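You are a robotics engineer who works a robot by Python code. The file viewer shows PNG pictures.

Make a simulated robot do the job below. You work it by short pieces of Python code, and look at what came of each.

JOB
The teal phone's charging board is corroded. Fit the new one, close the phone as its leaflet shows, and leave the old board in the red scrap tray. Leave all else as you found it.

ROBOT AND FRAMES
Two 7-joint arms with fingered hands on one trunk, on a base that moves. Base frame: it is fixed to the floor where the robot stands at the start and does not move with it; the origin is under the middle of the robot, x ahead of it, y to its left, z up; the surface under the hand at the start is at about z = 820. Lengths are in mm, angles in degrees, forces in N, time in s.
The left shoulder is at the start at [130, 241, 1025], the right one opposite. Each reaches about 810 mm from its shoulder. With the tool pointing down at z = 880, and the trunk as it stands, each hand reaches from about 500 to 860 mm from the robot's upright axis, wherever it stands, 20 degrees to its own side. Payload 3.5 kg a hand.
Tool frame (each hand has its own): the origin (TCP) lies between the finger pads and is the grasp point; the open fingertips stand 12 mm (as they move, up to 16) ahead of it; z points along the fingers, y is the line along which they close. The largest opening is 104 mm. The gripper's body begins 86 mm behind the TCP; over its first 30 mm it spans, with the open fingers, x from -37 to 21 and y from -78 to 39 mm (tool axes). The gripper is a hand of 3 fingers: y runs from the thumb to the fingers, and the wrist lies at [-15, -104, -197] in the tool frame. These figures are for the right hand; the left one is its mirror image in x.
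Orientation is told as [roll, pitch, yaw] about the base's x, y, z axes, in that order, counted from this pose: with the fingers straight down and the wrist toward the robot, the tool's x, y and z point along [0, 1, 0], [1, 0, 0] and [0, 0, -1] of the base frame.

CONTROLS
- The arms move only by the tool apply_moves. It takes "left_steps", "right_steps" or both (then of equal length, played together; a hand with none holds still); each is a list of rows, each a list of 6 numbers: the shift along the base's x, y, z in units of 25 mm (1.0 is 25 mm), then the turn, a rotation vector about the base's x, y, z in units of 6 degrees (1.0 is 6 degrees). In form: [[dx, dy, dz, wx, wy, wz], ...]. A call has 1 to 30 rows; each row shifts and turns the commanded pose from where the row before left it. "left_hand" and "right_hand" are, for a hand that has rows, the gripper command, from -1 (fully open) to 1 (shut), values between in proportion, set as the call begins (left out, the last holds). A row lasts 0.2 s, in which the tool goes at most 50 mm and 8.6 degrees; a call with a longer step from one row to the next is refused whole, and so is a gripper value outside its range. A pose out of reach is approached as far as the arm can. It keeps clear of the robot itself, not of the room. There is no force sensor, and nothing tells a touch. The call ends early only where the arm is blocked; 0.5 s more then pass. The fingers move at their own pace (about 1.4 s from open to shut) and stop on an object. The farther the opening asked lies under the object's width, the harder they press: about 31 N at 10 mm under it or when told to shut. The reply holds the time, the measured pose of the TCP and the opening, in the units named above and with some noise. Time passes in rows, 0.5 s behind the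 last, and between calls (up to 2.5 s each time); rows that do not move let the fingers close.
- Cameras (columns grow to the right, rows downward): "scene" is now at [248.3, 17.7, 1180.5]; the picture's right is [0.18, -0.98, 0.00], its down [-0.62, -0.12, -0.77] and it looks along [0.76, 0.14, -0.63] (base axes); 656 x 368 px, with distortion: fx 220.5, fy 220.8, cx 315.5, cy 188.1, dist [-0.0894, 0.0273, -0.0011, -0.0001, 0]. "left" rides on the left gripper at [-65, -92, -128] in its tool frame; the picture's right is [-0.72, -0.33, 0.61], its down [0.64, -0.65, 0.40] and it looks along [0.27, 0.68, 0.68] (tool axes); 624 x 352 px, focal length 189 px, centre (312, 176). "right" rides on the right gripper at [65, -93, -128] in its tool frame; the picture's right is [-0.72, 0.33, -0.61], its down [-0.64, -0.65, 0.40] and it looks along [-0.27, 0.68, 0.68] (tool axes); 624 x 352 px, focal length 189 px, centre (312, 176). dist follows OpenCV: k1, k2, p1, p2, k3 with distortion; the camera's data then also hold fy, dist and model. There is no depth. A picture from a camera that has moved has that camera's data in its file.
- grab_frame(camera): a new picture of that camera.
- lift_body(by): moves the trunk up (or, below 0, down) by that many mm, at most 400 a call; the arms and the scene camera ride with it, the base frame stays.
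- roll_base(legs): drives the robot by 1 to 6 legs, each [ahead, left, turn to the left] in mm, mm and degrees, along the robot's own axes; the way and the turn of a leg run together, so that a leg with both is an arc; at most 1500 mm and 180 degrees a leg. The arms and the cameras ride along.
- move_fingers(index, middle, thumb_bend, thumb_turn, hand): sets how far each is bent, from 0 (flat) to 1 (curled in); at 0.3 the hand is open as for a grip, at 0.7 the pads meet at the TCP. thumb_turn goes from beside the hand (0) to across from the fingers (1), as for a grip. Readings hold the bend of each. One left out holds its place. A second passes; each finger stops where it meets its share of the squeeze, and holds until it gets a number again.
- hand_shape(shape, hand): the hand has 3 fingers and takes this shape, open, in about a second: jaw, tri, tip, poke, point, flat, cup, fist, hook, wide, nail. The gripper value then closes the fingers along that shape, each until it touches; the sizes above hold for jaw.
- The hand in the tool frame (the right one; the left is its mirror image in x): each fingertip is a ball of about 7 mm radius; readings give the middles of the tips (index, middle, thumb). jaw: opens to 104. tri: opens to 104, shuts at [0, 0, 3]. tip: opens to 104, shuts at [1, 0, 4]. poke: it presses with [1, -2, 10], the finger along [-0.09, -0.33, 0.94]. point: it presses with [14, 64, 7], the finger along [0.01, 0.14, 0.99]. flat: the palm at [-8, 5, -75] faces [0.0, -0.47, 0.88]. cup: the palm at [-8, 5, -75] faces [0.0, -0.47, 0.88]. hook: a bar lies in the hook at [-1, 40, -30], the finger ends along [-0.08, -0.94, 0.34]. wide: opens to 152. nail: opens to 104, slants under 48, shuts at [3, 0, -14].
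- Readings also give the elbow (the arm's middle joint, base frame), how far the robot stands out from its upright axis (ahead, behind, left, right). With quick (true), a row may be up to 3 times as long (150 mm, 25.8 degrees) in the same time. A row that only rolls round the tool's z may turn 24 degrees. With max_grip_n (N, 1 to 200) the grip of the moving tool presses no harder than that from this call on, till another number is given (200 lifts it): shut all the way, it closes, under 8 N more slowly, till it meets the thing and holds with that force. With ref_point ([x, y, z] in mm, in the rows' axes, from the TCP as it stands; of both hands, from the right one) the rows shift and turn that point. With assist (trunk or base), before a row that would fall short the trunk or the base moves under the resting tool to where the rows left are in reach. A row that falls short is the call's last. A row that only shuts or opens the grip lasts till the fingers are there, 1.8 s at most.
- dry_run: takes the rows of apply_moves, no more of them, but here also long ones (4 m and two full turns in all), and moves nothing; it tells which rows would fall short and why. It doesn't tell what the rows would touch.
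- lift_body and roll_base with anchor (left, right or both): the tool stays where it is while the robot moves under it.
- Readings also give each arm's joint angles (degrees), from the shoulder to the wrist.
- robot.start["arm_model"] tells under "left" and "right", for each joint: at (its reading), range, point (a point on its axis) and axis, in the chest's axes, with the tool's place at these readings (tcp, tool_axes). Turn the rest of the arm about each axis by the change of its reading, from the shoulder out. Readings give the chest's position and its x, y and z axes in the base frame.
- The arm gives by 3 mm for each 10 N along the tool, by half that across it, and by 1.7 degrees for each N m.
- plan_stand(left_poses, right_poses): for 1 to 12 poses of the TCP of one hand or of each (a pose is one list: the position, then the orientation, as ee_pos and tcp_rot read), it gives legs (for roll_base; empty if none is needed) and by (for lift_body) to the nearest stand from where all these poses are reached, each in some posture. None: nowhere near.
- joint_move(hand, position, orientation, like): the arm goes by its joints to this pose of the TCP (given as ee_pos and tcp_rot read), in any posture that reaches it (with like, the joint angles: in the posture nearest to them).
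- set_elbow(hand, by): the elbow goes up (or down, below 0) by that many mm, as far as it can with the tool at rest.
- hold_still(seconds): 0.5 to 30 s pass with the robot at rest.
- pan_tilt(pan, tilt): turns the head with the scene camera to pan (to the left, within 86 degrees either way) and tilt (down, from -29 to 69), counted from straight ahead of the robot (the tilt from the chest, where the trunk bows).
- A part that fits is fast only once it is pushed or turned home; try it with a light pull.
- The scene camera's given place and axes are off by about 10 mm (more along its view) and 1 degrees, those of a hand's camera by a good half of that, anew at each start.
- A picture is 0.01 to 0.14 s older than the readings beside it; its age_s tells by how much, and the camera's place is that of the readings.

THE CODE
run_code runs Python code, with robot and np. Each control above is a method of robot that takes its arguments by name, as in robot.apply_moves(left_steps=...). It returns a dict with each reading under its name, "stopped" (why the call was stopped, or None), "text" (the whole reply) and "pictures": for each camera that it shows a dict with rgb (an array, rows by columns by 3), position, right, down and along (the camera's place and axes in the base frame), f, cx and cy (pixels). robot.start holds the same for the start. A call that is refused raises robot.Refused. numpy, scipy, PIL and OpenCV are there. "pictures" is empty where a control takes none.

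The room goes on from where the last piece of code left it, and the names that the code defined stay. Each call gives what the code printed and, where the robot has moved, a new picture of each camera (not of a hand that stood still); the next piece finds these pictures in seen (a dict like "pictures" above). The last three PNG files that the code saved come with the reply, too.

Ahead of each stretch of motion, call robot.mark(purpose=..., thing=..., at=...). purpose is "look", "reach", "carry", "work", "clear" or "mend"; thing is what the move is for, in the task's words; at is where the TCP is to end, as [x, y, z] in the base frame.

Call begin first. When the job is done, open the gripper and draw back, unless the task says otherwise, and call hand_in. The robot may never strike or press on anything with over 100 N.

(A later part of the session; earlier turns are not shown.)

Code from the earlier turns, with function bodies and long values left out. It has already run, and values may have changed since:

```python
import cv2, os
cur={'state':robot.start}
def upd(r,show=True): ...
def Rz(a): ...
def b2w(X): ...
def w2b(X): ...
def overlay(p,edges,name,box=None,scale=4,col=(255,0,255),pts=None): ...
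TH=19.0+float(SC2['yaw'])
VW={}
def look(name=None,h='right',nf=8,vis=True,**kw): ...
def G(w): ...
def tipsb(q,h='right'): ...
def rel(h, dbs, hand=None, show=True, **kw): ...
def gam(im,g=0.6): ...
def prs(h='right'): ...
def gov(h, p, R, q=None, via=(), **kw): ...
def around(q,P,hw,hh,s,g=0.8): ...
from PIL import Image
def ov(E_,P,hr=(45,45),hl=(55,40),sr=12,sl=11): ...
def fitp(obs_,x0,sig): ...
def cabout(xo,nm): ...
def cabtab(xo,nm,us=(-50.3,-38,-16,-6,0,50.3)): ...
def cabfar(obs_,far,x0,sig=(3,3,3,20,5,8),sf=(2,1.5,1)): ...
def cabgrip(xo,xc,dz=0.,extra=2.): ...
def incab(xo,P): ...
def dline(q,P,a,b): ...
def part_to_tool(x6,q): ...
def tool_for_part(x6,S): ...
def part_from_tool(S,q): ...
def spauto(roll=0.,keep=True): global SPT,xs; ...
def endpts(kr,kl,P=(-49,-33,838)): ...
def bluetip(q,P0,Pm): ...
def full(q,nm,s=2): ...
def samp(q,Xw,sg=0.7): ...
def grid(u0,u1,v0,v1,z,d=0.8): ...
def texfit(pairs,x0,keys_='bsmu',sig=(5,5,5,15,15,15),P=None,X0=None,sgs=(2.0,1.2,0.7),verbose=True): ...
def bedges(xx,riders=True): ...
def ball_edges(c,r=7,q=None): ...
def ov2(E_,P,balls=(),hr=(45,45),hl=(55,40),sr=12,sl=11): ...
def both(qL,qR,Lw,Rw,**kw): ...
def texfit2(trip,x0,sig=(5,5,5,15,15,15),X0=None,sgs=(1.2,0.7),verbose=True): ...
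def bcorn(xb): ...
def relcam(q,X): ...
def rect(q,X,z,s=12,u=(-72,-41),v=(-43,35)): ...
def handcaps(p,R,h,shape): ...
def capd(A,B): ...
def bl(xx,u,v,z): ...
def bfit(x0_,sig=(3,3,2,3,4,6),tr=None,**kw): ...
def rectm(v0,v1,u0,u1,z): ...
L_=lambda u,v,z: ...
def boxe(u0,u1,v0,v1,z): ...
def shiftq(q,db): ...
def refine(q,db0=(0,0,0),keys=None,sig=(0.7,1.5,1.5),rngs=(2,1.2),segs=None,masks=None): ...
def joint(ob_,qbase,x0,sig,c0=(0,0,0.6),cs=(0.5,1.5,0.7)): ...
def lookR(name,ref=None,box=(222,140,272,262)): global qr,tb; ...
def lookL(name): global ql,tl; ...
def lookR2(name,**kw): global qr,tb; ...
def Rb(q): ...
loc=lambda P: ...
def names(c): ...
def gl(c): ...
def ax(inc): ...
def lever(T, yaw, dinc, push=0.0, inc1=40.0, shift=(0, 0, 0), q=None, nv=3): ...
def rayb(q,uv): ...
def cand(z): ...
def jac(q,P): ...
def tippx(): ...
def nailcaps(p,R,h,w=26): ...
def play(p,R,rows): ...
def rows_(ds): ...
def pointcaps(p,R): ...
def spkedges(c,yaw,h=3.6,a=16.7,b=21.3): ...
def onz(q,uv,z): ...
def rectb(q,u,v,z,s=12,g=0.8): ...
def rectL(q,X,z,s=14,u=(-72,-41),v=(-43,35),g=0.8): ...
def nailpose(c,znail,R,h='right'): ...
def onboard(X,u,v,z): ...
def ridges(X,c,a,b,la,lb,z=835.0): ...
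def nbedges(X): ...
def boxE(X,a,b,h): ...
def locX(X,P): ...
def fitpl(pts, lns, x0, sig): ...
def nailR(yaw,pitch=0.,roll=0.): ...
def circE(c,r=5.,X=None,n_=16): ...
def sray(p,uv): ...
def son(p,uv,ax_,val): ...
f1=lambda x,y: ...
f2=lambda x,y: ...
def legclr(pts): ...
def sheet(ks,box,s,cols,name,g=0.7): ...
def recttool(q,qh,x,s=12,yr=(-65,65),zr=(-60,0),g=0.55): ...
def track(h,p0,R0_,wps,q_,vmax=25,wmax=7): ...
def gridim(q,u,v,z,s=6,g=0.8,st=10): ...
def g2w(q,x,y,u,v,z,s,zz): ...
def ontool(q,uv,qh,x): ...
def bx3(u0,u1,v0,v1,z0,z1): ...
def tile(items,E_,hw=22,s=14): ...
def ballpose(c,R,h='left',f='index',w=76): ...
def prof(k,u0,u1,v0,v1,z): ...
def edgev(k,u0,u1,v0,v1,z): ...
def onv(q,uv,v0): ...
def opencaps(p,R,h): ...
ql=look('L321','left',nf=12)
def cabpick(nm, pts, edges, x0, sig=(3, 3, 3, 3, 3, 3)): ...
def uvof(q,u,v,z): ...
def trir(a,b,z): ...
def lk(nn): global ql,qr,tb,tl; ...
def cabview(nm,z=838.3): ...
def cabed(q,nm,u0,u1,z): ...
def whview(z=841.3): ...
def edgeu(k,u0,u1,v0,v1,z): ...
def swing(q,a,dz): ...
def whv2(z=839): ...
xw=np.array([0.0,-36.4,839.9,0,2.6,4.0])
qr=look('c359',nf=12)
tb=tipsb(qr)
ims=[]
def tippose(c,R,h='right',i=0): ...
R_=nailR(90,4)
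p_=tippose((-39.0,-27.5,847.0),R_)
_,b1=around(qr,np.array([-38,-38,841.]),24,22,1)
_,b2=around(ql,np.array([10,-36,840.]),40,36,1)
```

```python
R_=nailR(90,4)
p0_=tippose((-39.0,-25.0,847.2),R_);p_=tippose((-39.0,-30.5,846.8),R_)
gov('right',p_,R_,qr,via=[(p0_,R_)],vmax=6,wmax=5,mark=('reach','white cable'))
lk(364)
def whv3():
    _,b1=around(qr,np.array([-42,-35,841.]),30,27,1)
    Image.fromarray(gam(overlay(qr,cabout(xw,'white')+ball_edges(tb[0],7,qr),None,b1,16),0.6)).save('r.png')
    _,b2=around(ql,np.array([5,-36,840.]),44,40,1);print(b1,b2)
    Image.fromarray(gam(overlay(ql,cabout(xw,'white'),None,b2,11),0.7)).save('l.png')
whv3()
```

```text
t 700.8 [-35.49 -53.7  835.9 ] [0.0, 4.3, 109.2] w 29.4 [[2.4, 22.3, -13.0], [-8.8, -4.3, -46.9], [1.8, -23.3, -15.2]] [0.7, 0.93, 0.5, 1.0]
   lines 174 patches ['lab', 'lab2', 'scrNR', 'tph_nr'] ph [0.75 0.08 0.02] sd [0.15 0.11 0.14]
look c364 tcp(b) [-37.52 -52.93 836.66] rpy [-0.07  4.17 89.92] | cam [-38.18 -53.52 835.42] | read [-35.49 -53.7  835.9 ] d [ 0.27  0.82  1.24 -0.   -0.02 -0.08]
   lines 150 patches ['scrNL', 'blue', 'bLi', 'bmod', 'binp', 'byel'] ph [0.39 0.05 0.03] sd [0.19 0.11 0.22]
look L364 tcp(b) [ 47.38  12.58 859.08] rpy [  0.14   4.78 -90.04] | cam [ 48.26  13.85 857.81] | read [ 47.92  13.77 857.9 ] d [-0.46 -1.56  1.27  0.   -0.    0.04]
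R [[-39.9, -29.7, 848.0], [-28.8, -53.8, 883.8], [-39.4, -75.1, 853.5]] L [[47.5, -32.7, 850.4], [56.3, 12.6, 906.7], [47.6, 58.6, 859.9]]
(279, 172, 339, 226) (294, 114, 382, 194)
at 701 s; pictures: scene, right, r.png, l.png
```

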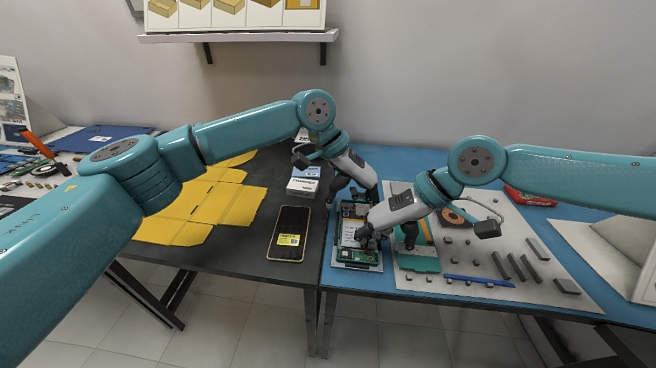

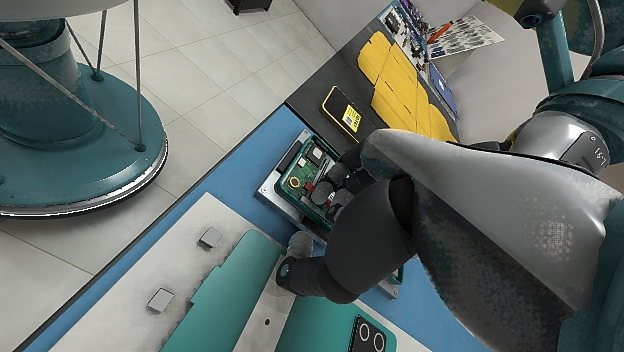

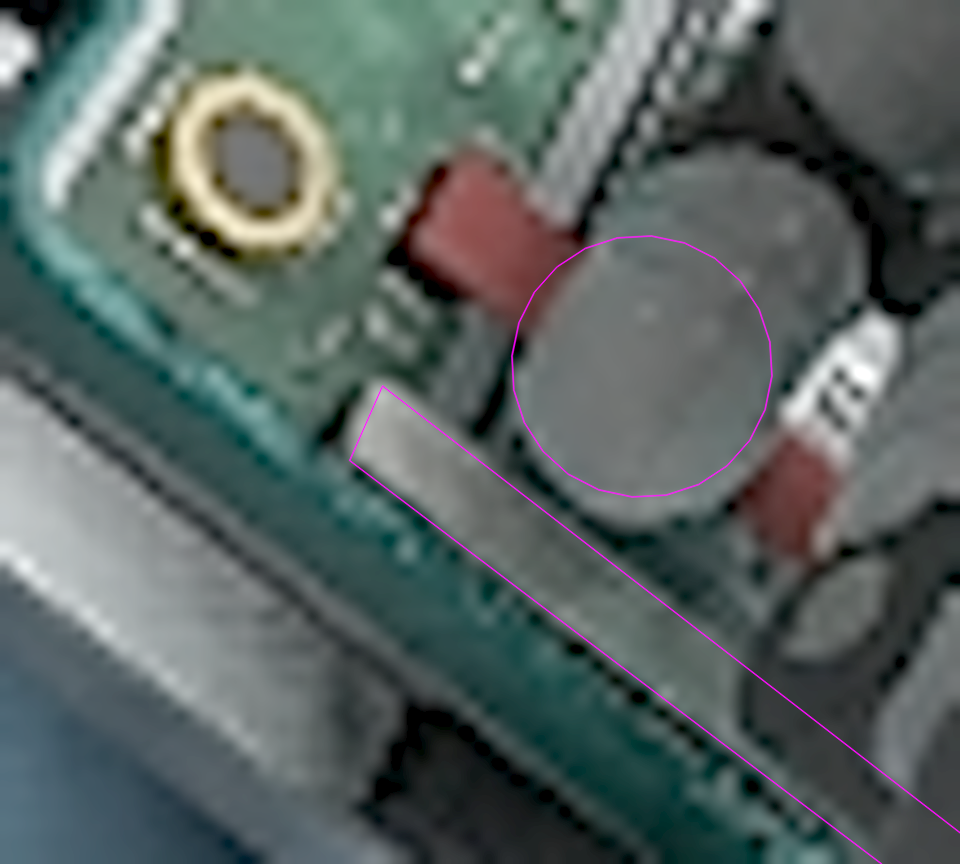

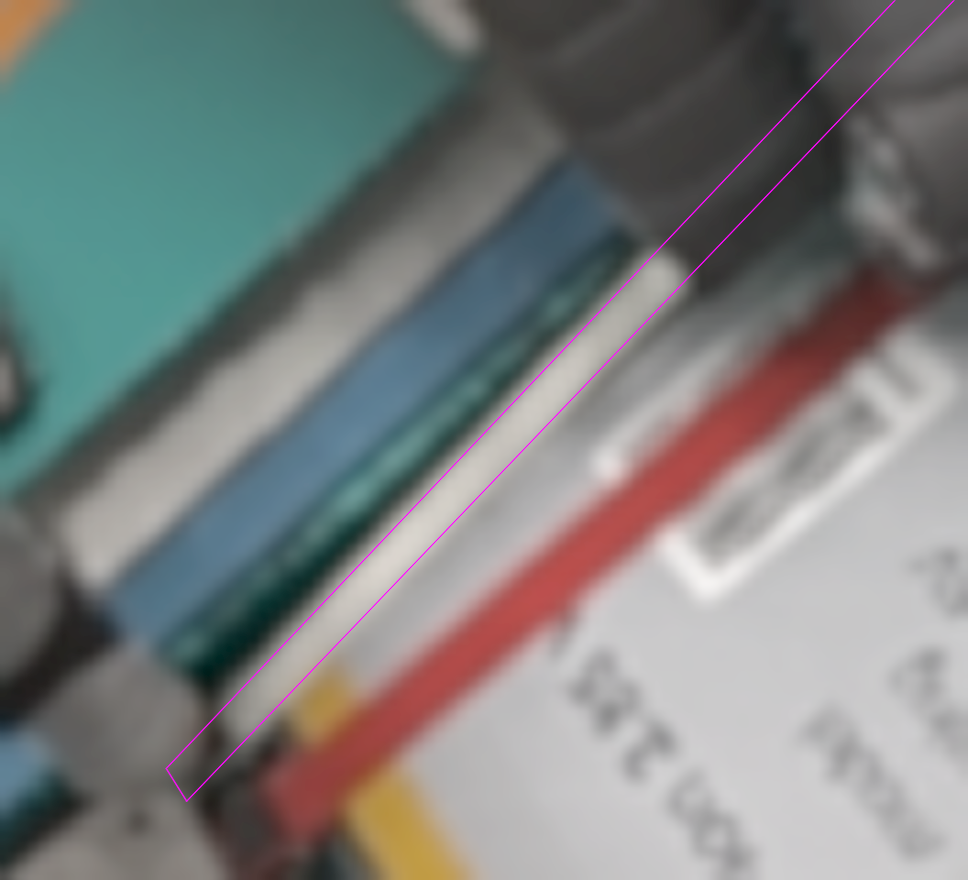

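```python
robot.mark(purpose='work',thing='white cable',at=[float(v) for v in qr['tcp']+Rz(TH)@np.array([0.5,-3.6,2.])])
rel('right',[(0.5,-0.6,-1.5),(0,-2.2,0),(0,0,0)])
qr=look('c365');tb=tipsb(qr);print(tb[0]);whv3()
```

```text
t 701.7 stop None [-34.9  -56.87 835.2 ] [-0.1, 4.1, 109.3] w 30.4 [[1.7, 22.7, -14.0], [-8.8, -4.3, -46.9], [1.8, -23.3, -15.2]]
   lines 180 patches ['lab', 'lab2', 'scrNR', 'tph_nr'] ph [0.75 0.08 0.02] sd [0.15 0.11 0.14]
look c365 tcp(b) [-36.17 -54.43 835.32] rpy [-0.05  4.09 89.98] | cam [-36.01 -54.73 836.21] | read [-34.9  -56.87 835.2 ] d [-0.35  0.25 -0.9   0.01 -0.01 -0.05]
[-37.87 -30.79 847.66]
(280, 170, 340, 224) (294, 114, 382, 194)
at 702 s; pictures: scene, r.png, l.png
```

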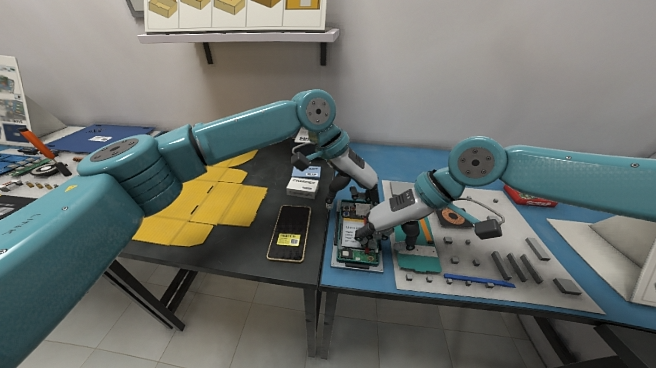

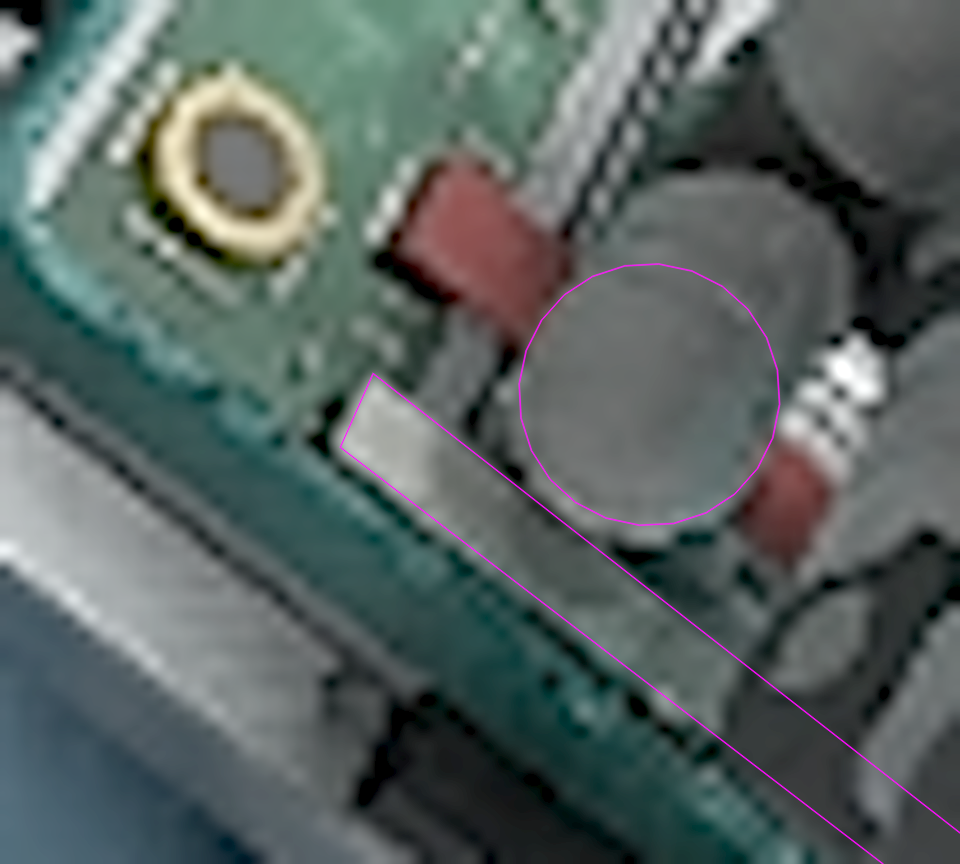

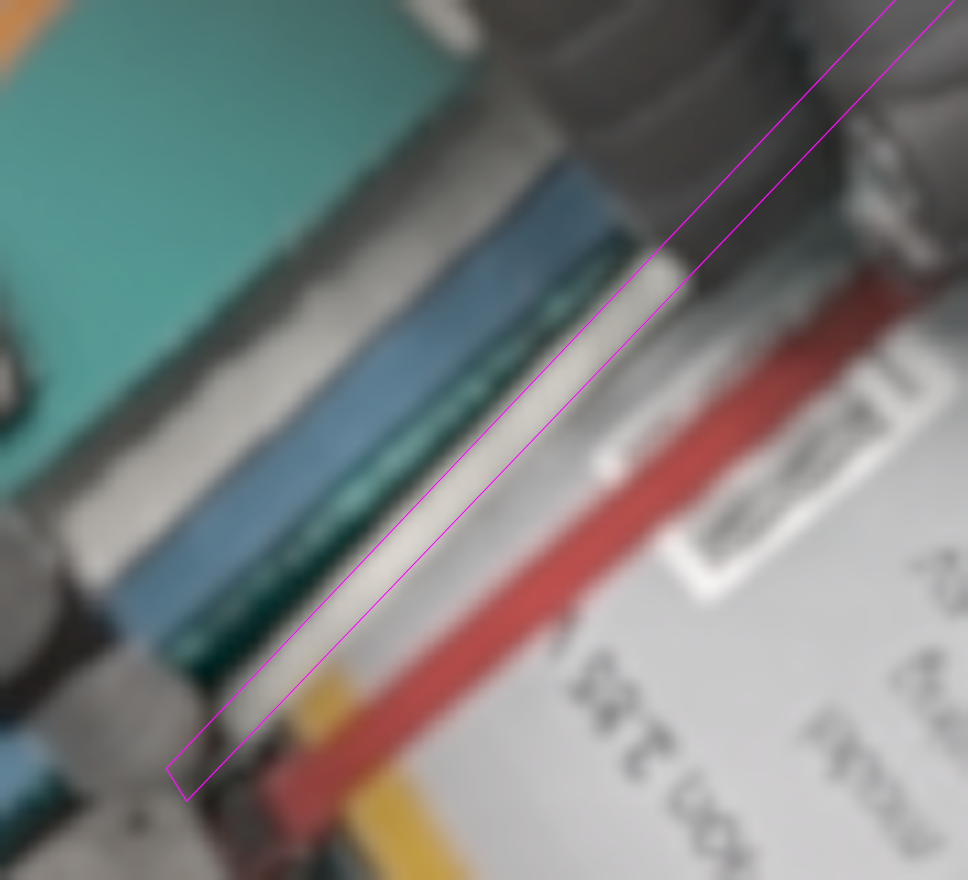

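```python
rel('right',[(0,-1.3,1.0),(0,-0.6,1.2),(0,0,1.2)])
lk(366);whv3()
```

```text
t 702.7 stop None [-35.65 -58.1  838.2 ] [0.0, 4.2, 109.2] w 29.7 [[2.0, 21.0, -14.1], [-8.8, -4.3, -46.9], [1.8, -23.3, -15.2]]
   lines 173 patches ['lab', 'lab2', 'scrNR', 'tph_nr'] ph [0.75 0.08 0.02] sd [0.15 0.11 0.15]
look c366 tcp(b) [-36.19 -56.95 838.17] rpy [-0.05  4.21 89.9 ] | cam [-34.92 -57.3  837.73] | read [-35.65 -58.1  838.2 ] d [-1.29 -0.13  0.41  0.01 -0.01  0.02]
   lines 155 patches ['scrNL', 'blue', 'bLi', 'bmod', 'binp', 'byel'] ph [ 0.46 -0.43  0.07] sd [0.19 0.11 0.23]
look L366 tcp(b) [ 47.42  12.62 858.86] rpy [  0.13   4.78 -90.06] | cam [ 48.35  13.92 857.59] | read [ 48.01  13.74 857.7 ] d [-0.49 -1.57  1.26 -0.   -0.01  0.02]
R [[-38.2, -35.0, 850.7], [-27.4, -57.8, 885.3], [-38.0, -79.1, 855.0]] L [[47.5, -32.6, 850.2], [56.3, 12.6, 906.4], [47.7, 58.6, 859.7]]
(279, 168, 339, 222) (294, 114, 382, 194)
at 703 s; pictures: scene, r.png, l.png
```

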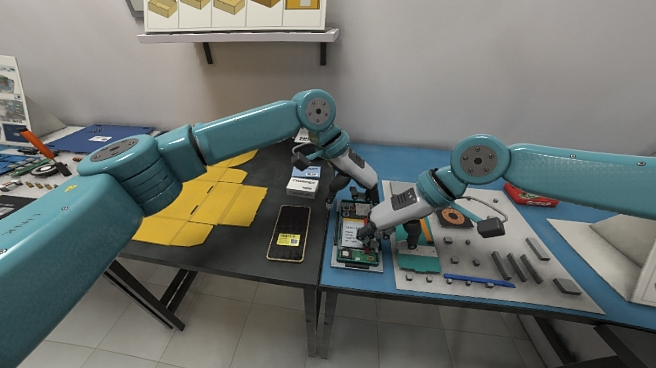

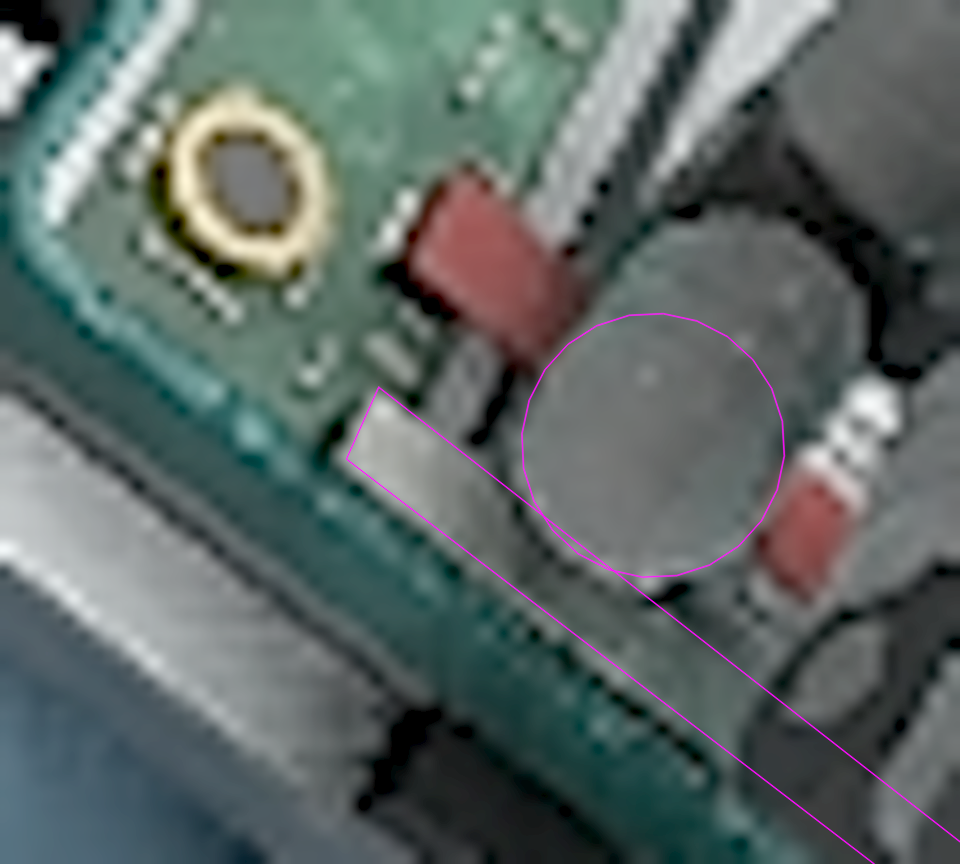

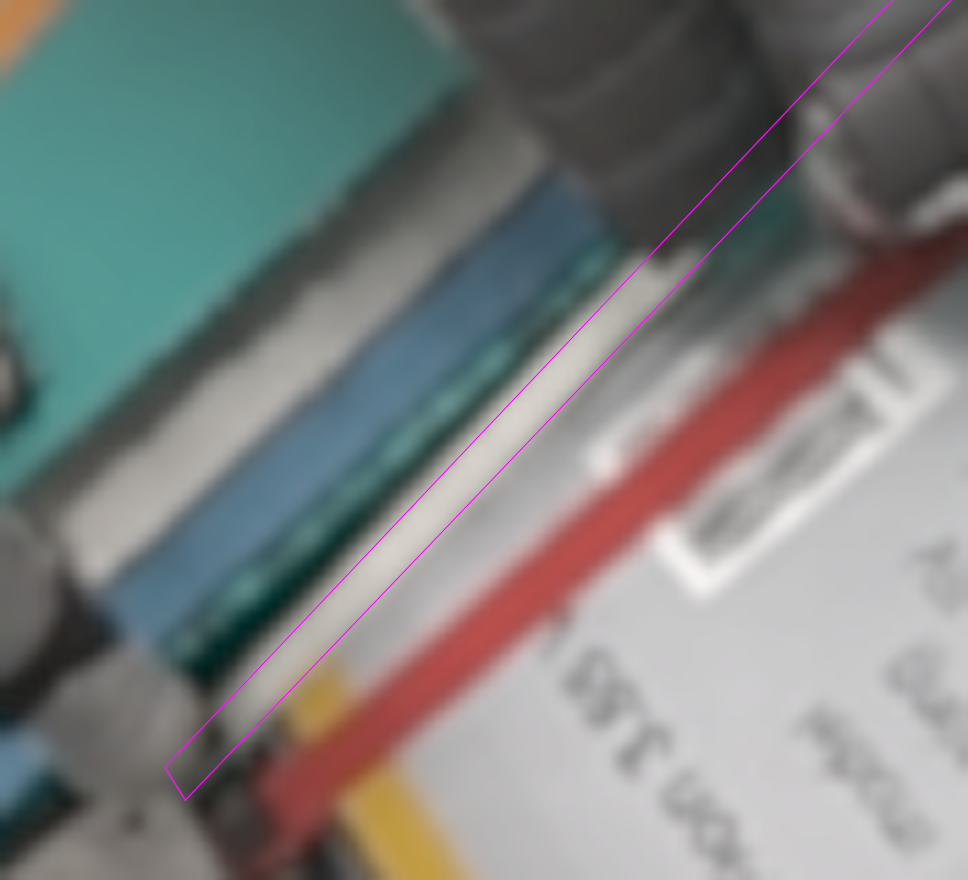

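```python
R_=nailR(94,-3)
pR_=nailpose((-47.8,-41.0),838.9,R_);print(w2b(pR_),w2b(pR_+R_@np.array([3,14.3,-13.5])),w2b(pR_+R_@np.array([2,-15.3,-15.2])))
RL_=nailR(-90,5);pL_=ballpose((22,-20.3,845.3),RL_)
print(w2b(pL_),capd(nailcaps(pR_,R_,'right',14),opencaps(pL_,RL_,'left')))
pL0=ballpose((26,-21,849.5),RL_)
r=both(ql,qr,[(pL0,RL_),(pL_,RL_)],[(pR_+[0,0,5.5],R_),(pR_,R_)],vL=8,vR=6,wR=5,mark=('reach','white cable','right'),right_hand=G(14),max_grip_n=5)
lk(367);whv3()
```

```text
[-45.33 -40.45 831.81] [-49.27 -27.12 846.04] [-46.21 -56.63 846.19]
[ 21.7   23.18 853.12] (np.float64(16.0), 7, 2)
t 704.4 stopped None
  left [662.8, 201.3, 851.6] [-0.4, 5.1, -70.7] w 78.1 nail q [106.0, 20.6, -80.7, 81.9, 102.0, -70.0, -28.4]
  right [623.0, 115.4, 829.5] [-0.2, -3.0, 113.2] w 13.3 nail q [115.1, 39.4, -99.9, 103.0, 120.7, -51.6, -44.1]
   lines 171 patches ['scrNR', 'tph_nr'] ph [0.75 0.08 0.02] sd [0.13 0.1  0.14]
look c367 tcp(b) [-45.6  -42.08 830.97] rpy [-0.23 -3.02 93.86] | cam [-44.43 -42.5  830.22] | read [-43.49 -42.64 829.5 ] d [-1.24 -0.03  0.71  0.02  0.   -0.  ]
   lines 135 patches ['scrNL', 'tph_nr', 'bLi', 'bmod', 'binp', 'byel'] ph [ 0.33 -0.46  0.1 ] sd [0.16 0.1  0.22]
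look L367 tcp(b) [ 21.79  22.83 854.14] rpy [ -0.42   5.15 -90.04] | cam [ 22.98  23.39 854.48] | read [ 22.4   25.33 851.6 ] d [-1.01 -1.09 -0.32  0.04 -0.01  0.05]
R [[-49.9, -29.0, 845.4], [-36.6, -48.3, 877.6], [-47.7, -57.9, 844.9]] L [[21.8, -22.3, 845.1], [31.1, 22.6, 901.6], [22.0, 68.8, 855.3]]
(286, 186, 346, 240) (269, 122, 357, 202)
at 704 s; pictures: scene, right, left, r.png, l.png
```

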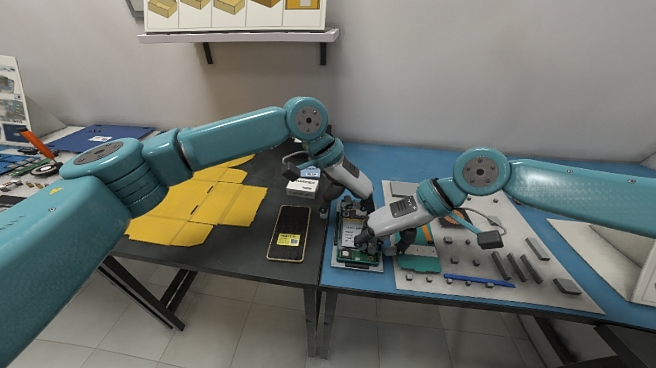

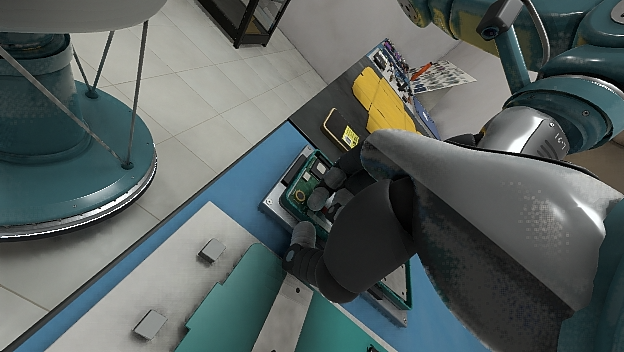

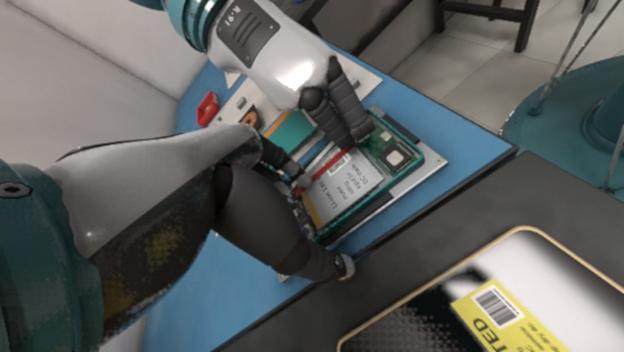

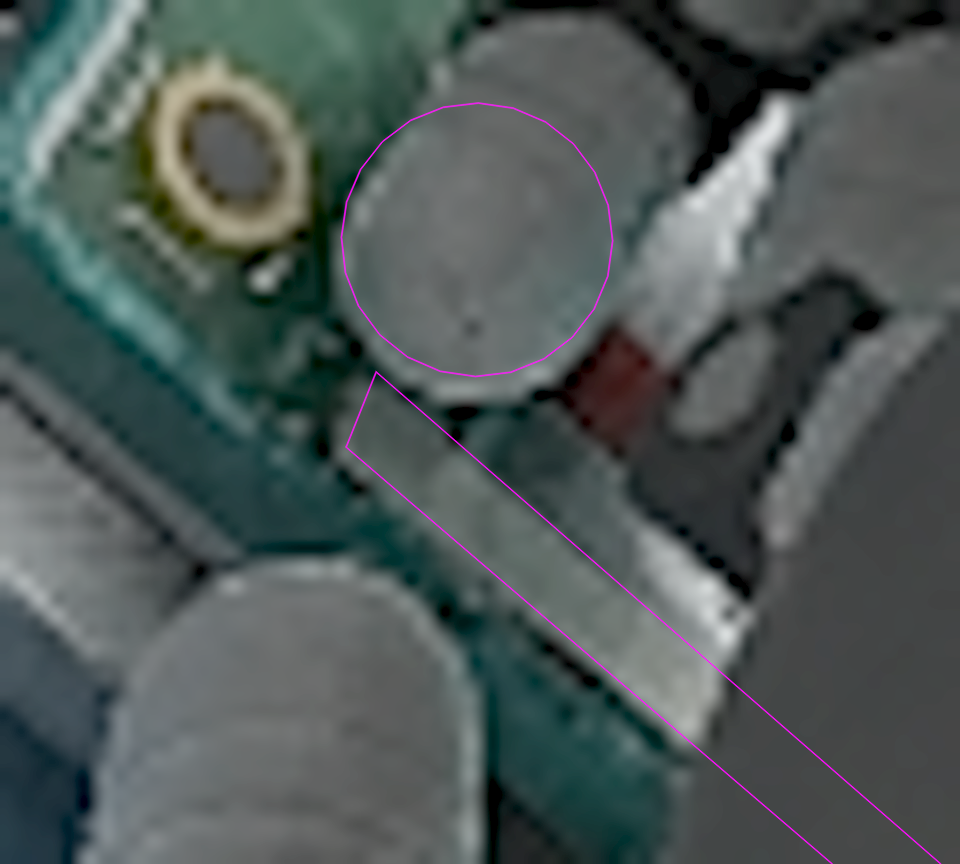

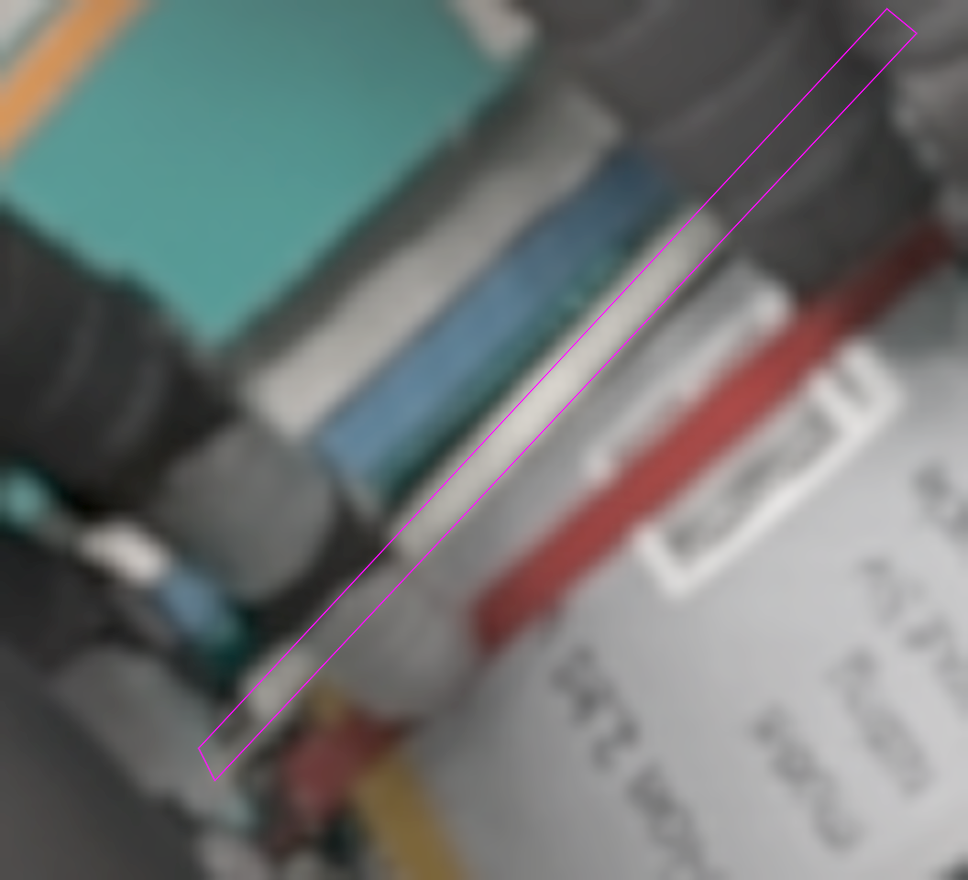

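```python
def rel2(dl,dr,**kw):
    f=lambda ds:[[float(x) for x in np.concatenate([Rz(TH)@np.array((list(d)+[0]*6)[:3],float)/25,Rz(TH)@np.array((list(d)+[0]*6)[3:6],float)/6])] for d in ds]
    n_=max(len(dl),len(dr));dl=list(dl)+[(0,0,0)]*(n_-len(dl));dr=list(dr)+[(0,0,0)]*(n_-len(dr))
    r=upd(robot.apply_moves(left_steps=f(dl),right_steps=f(dr),**kw),False);print('stop',r['stopped']);prs('left');prs('right');return r
robot.mark(purpose='reach',thing='white cable',at=[float(v) for v in qr['tcp']+Rz(TH)@np.array([1,1,0.8])])
rel2([(0,0.8,-2.5),(0,0,-2.2)],[(1.0,1.0,0.8)])
rel('right',[(0,0,0)],hand=1,max_grip_n=1.5)
lk(368);whv3()
```

```text
stop None
t 705.0 [ 21.29  24.87 852.6 ] [-0.2, 4.5, -70.9] w 78.0 [[0.1, 45.8, 4.9], [9.0, -4.0, -47.4], [0.2, -45.9, 3.0]] [0.4, 0.93, 0.4, 0.99]
t 705.0 [-42.8  -40.98 832.4 ] [-0.2, -3.0, 113.2] w 13.3 [[3.4, 14.1, -13.7], [-8.8, -4.3, -46.9], [3.1, -14.9, -14.7]] [0.73, 0.93, 0.5, 1.0]
t 706.5 stop None [-42.68 -40.92 832.2 ] [-0.2, -3.0, 113.2] w 3.3 [[3.7, 11.3, -13.0], [-9.2, -3.6, -48.2], [1.6, -8.3, -15.5]]
   lines 176 patches ['scrNR', 'tph_nr'] ph [0.75 0.08 0.02] sd [0.14 0.1  0.13]
look c368 tcp(b) [-44.66 -40.74 832.58] rpy [-0.19 -2.93 93.86] | cam [-45.07 -40.92 833.01] | read [-42.68 -40.92 832.2 ] d [ 0.31  0.28 -0.46  0.02 -0.   -0.  ]
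   lines 134 patches ['scrNL', 'tph_nr', 'bLi', 'bmod', 'binp', 'byel'] ph [ 0.24 -0.51  0.1 ] sd [0.16 0.1  0.23]
look L368 tcp(b) [ 21.76  23.22 852.82] rpy [ -0.22   4.34 -89.95] | cam [ 22.75  25.47 851.62] | read [ 21.61  24.87 852.1 ] d [-0.22 -2.68  1.27  0.04  0.02  0.09]
R [[-49.1, -30.4, 846.1], [-35.2, -46.2, 880.6], [-45.7, -49.9, 847.6]] L [[21.7, -22.8, 845.7], [30.9, 23.6, 900.3], [21.9, 69.2, 853.3]]
(283, 187, 343, 241) (269, 122, 357, 202)
at 707 s; pictures: scene, right, r.png, l.png
```

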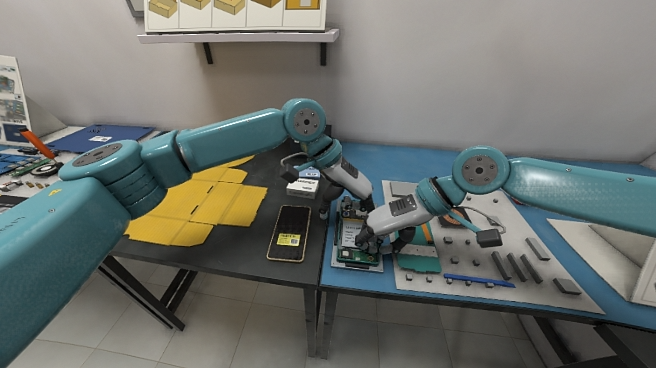

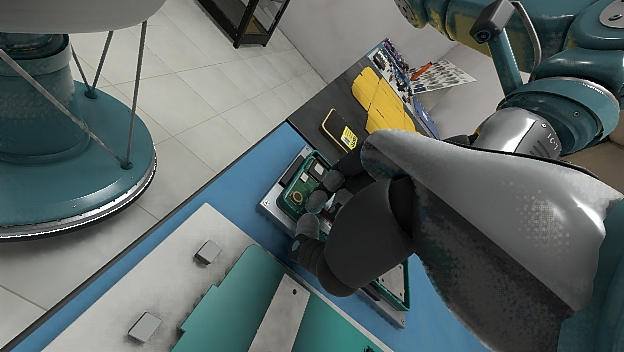

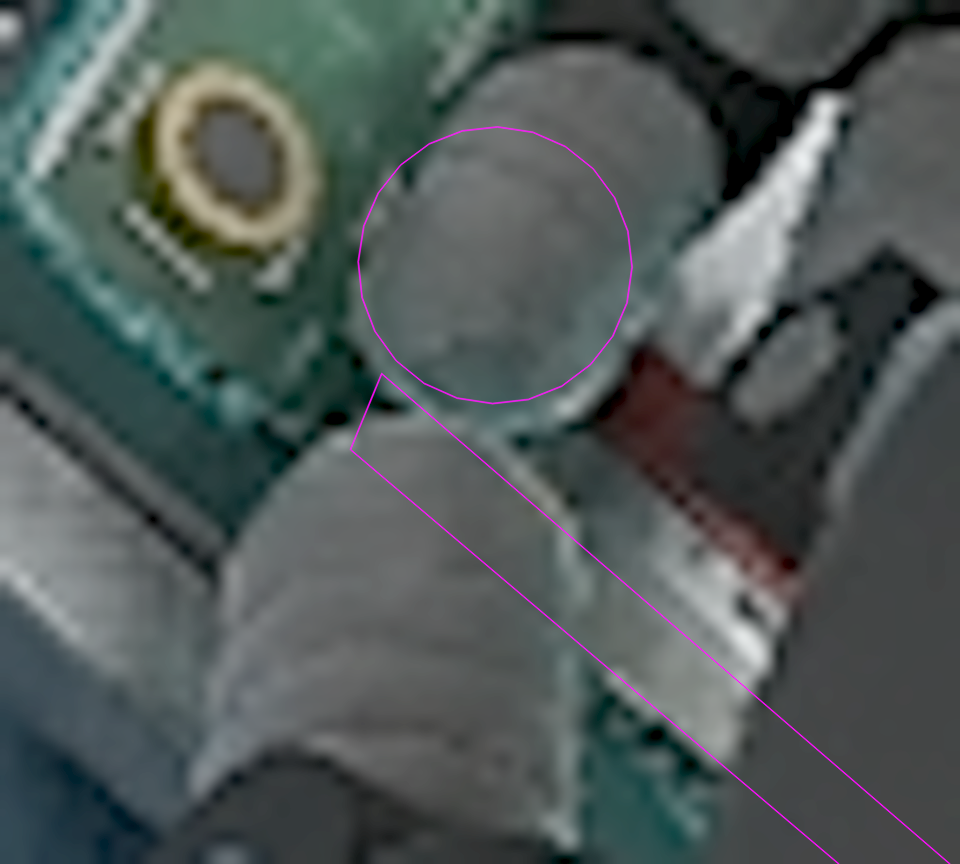

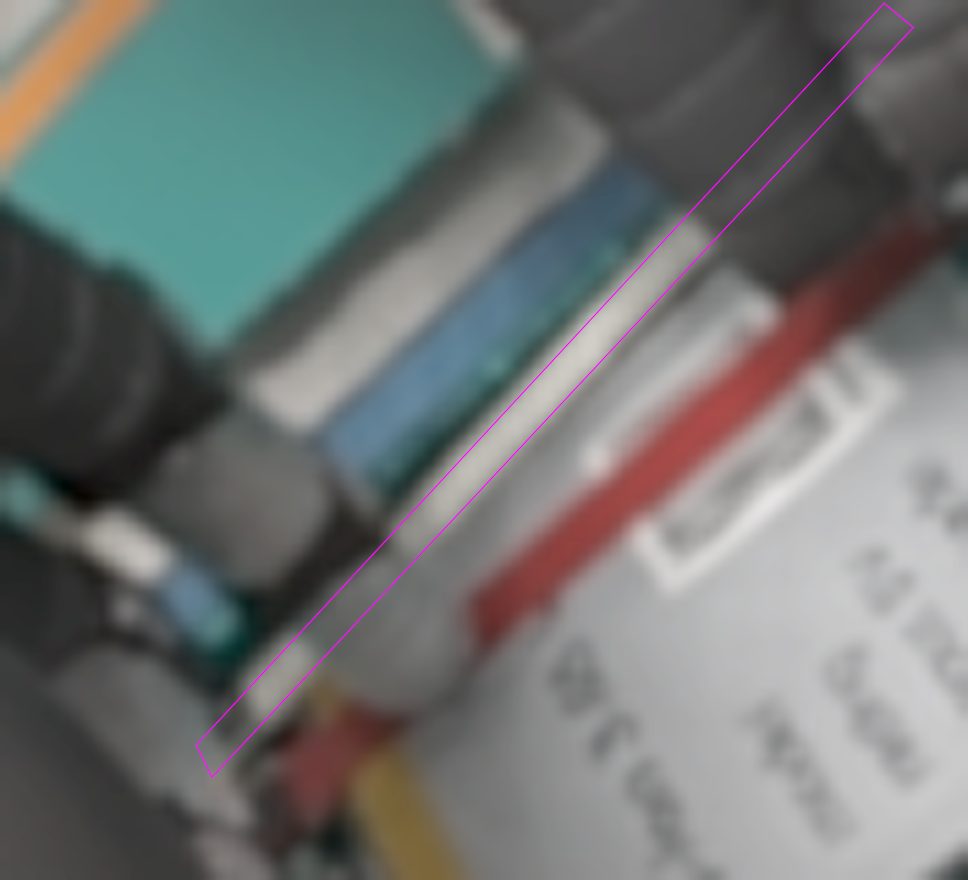

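```python
robot.mark(purpose='work',thing='white cable',at=[float(v) for v in qr['tcp']+[0,0,4.5]])
rel('right',[(0,0,0.8),(0,0,0.8),(0,0,0.8),(0,0,0.6)])
lk(369);whv3()
```

```text
t 707.8 stop None [-42.88 -42.12 836.2 ] [-0.3, -3.0, 113.2] w 3.3 [[3.1, 8.9, -13.5], [-8.8, -4.1, -50.0], [1.6, -8.3, -15.5]]
   lines 174 patches ['scrNR', 'tph_nr'] ph [0.75 0.08 0.02] sd [0.14 0.11 0.14]
look c369 tcp(b) [-45.33 -40.86 835.76] rpy [-0.33 -2.9  93.85] | cam [-45.3  -41.1  835.72] | read [-42.88 -42.12 836.2 ] d [-0.12  0.19  0.01  0.02  0.02 -0.04]
   lines 136 patches ['scrNL', 'tph_nr', 'bLi', 'bmod', 'binp', 'byel'] ph [ 0.17 -0.5   0.1 ] sd [0.16 0.1  0.22]
look L369 tcp(b) [ 21.56  22.86 853.38] rpy [ -0.19   4.24 -90.  ] | cam [ 22.58  25.15 852.16] | read [ 21.25  24.46 852.5 ] d [-0.27 -2.72  1.27  0.03  0.01  0.09]
R [[-49.0, -32.9, 849.7], [-36.4, -46.9, 885.5], [-46.4, -50.0, 850.8]] L [[21.8, -22.8, 846.3], [30.7, 23.3, 900.9], [21.8, 68.9, 853.8]]
(281, 189, 341, 243) (269, 122, 357, 202)
at 708 s; pictures: scene, right, left, r.png, l.png
```

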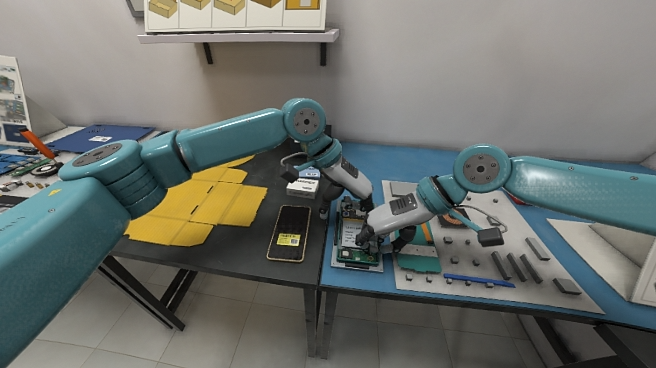

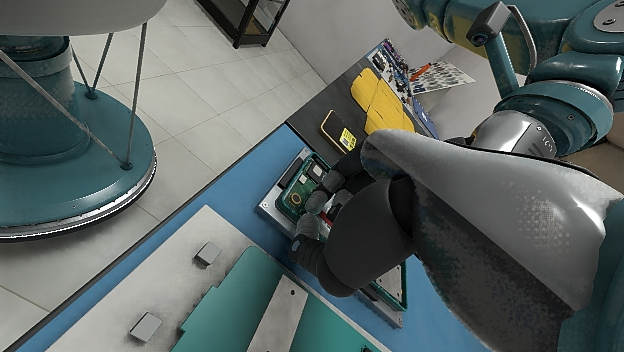

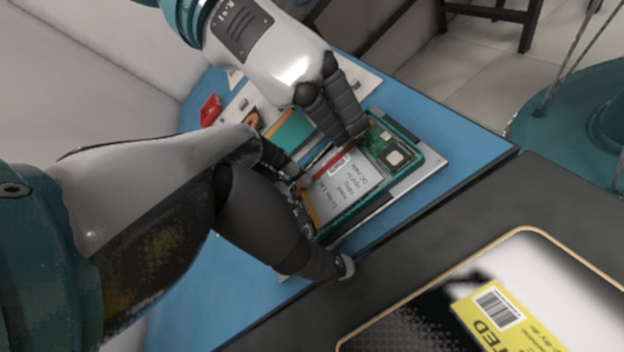

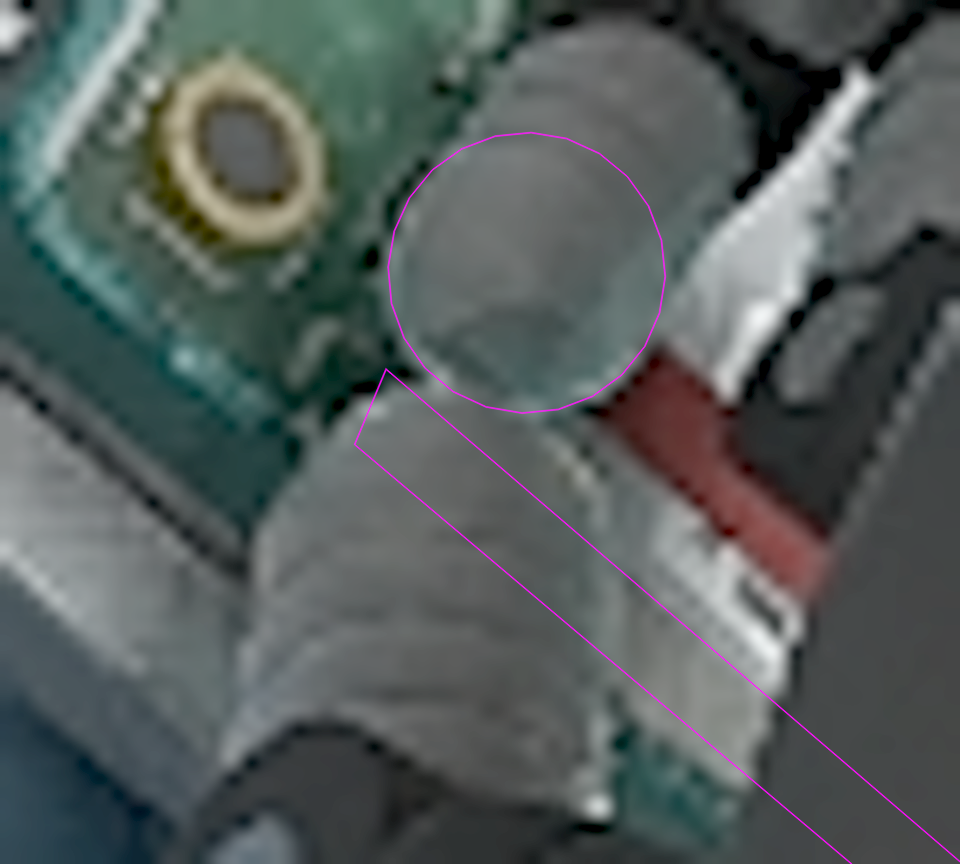

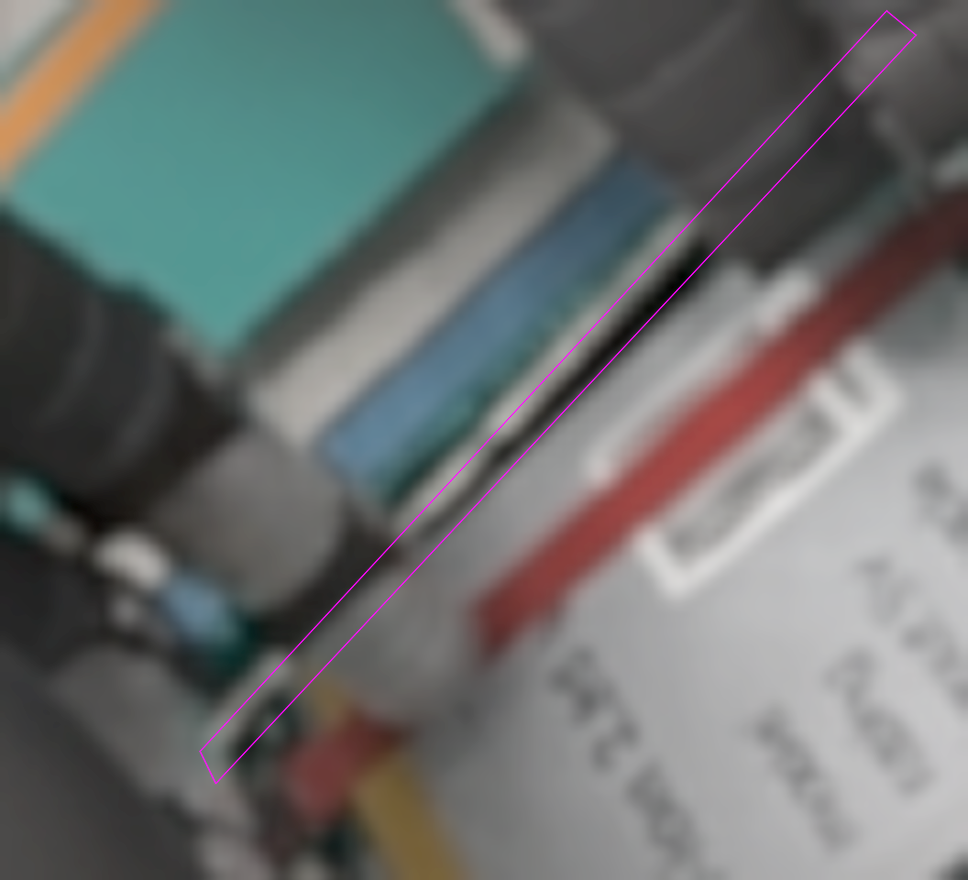

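```python
b1=(281,189,341,243);b2=(269,122,357,202)
_,b3=around(ql,np.array([10,-36,841.]),36,36,1);print(b3)
Image.fromarray(gam(overlay(ql,[],None,b3,14),0.7)).save('l.png')
_,b4=around(qr,np.array([-28,-38,842.]),16,16,1);print(b4)
Image.fromarray(gam(overlay(qr,[],None,b4,28),0.7)).save('r.png')
Image.fromarray(np.hstack([gridim(VW['L368'],(-30,55),(-52,-22),840,s=12,g=0.7,st=5),gridim(ql,(-30,55),(-52,-22),840,s=12,g=0.7,st=5)])).save('a.png')
```

```text
(273, 129, 345, 201)
(307, 213, 339, 245)
at 708 s; pictures: l.png, r.png, a.png
```

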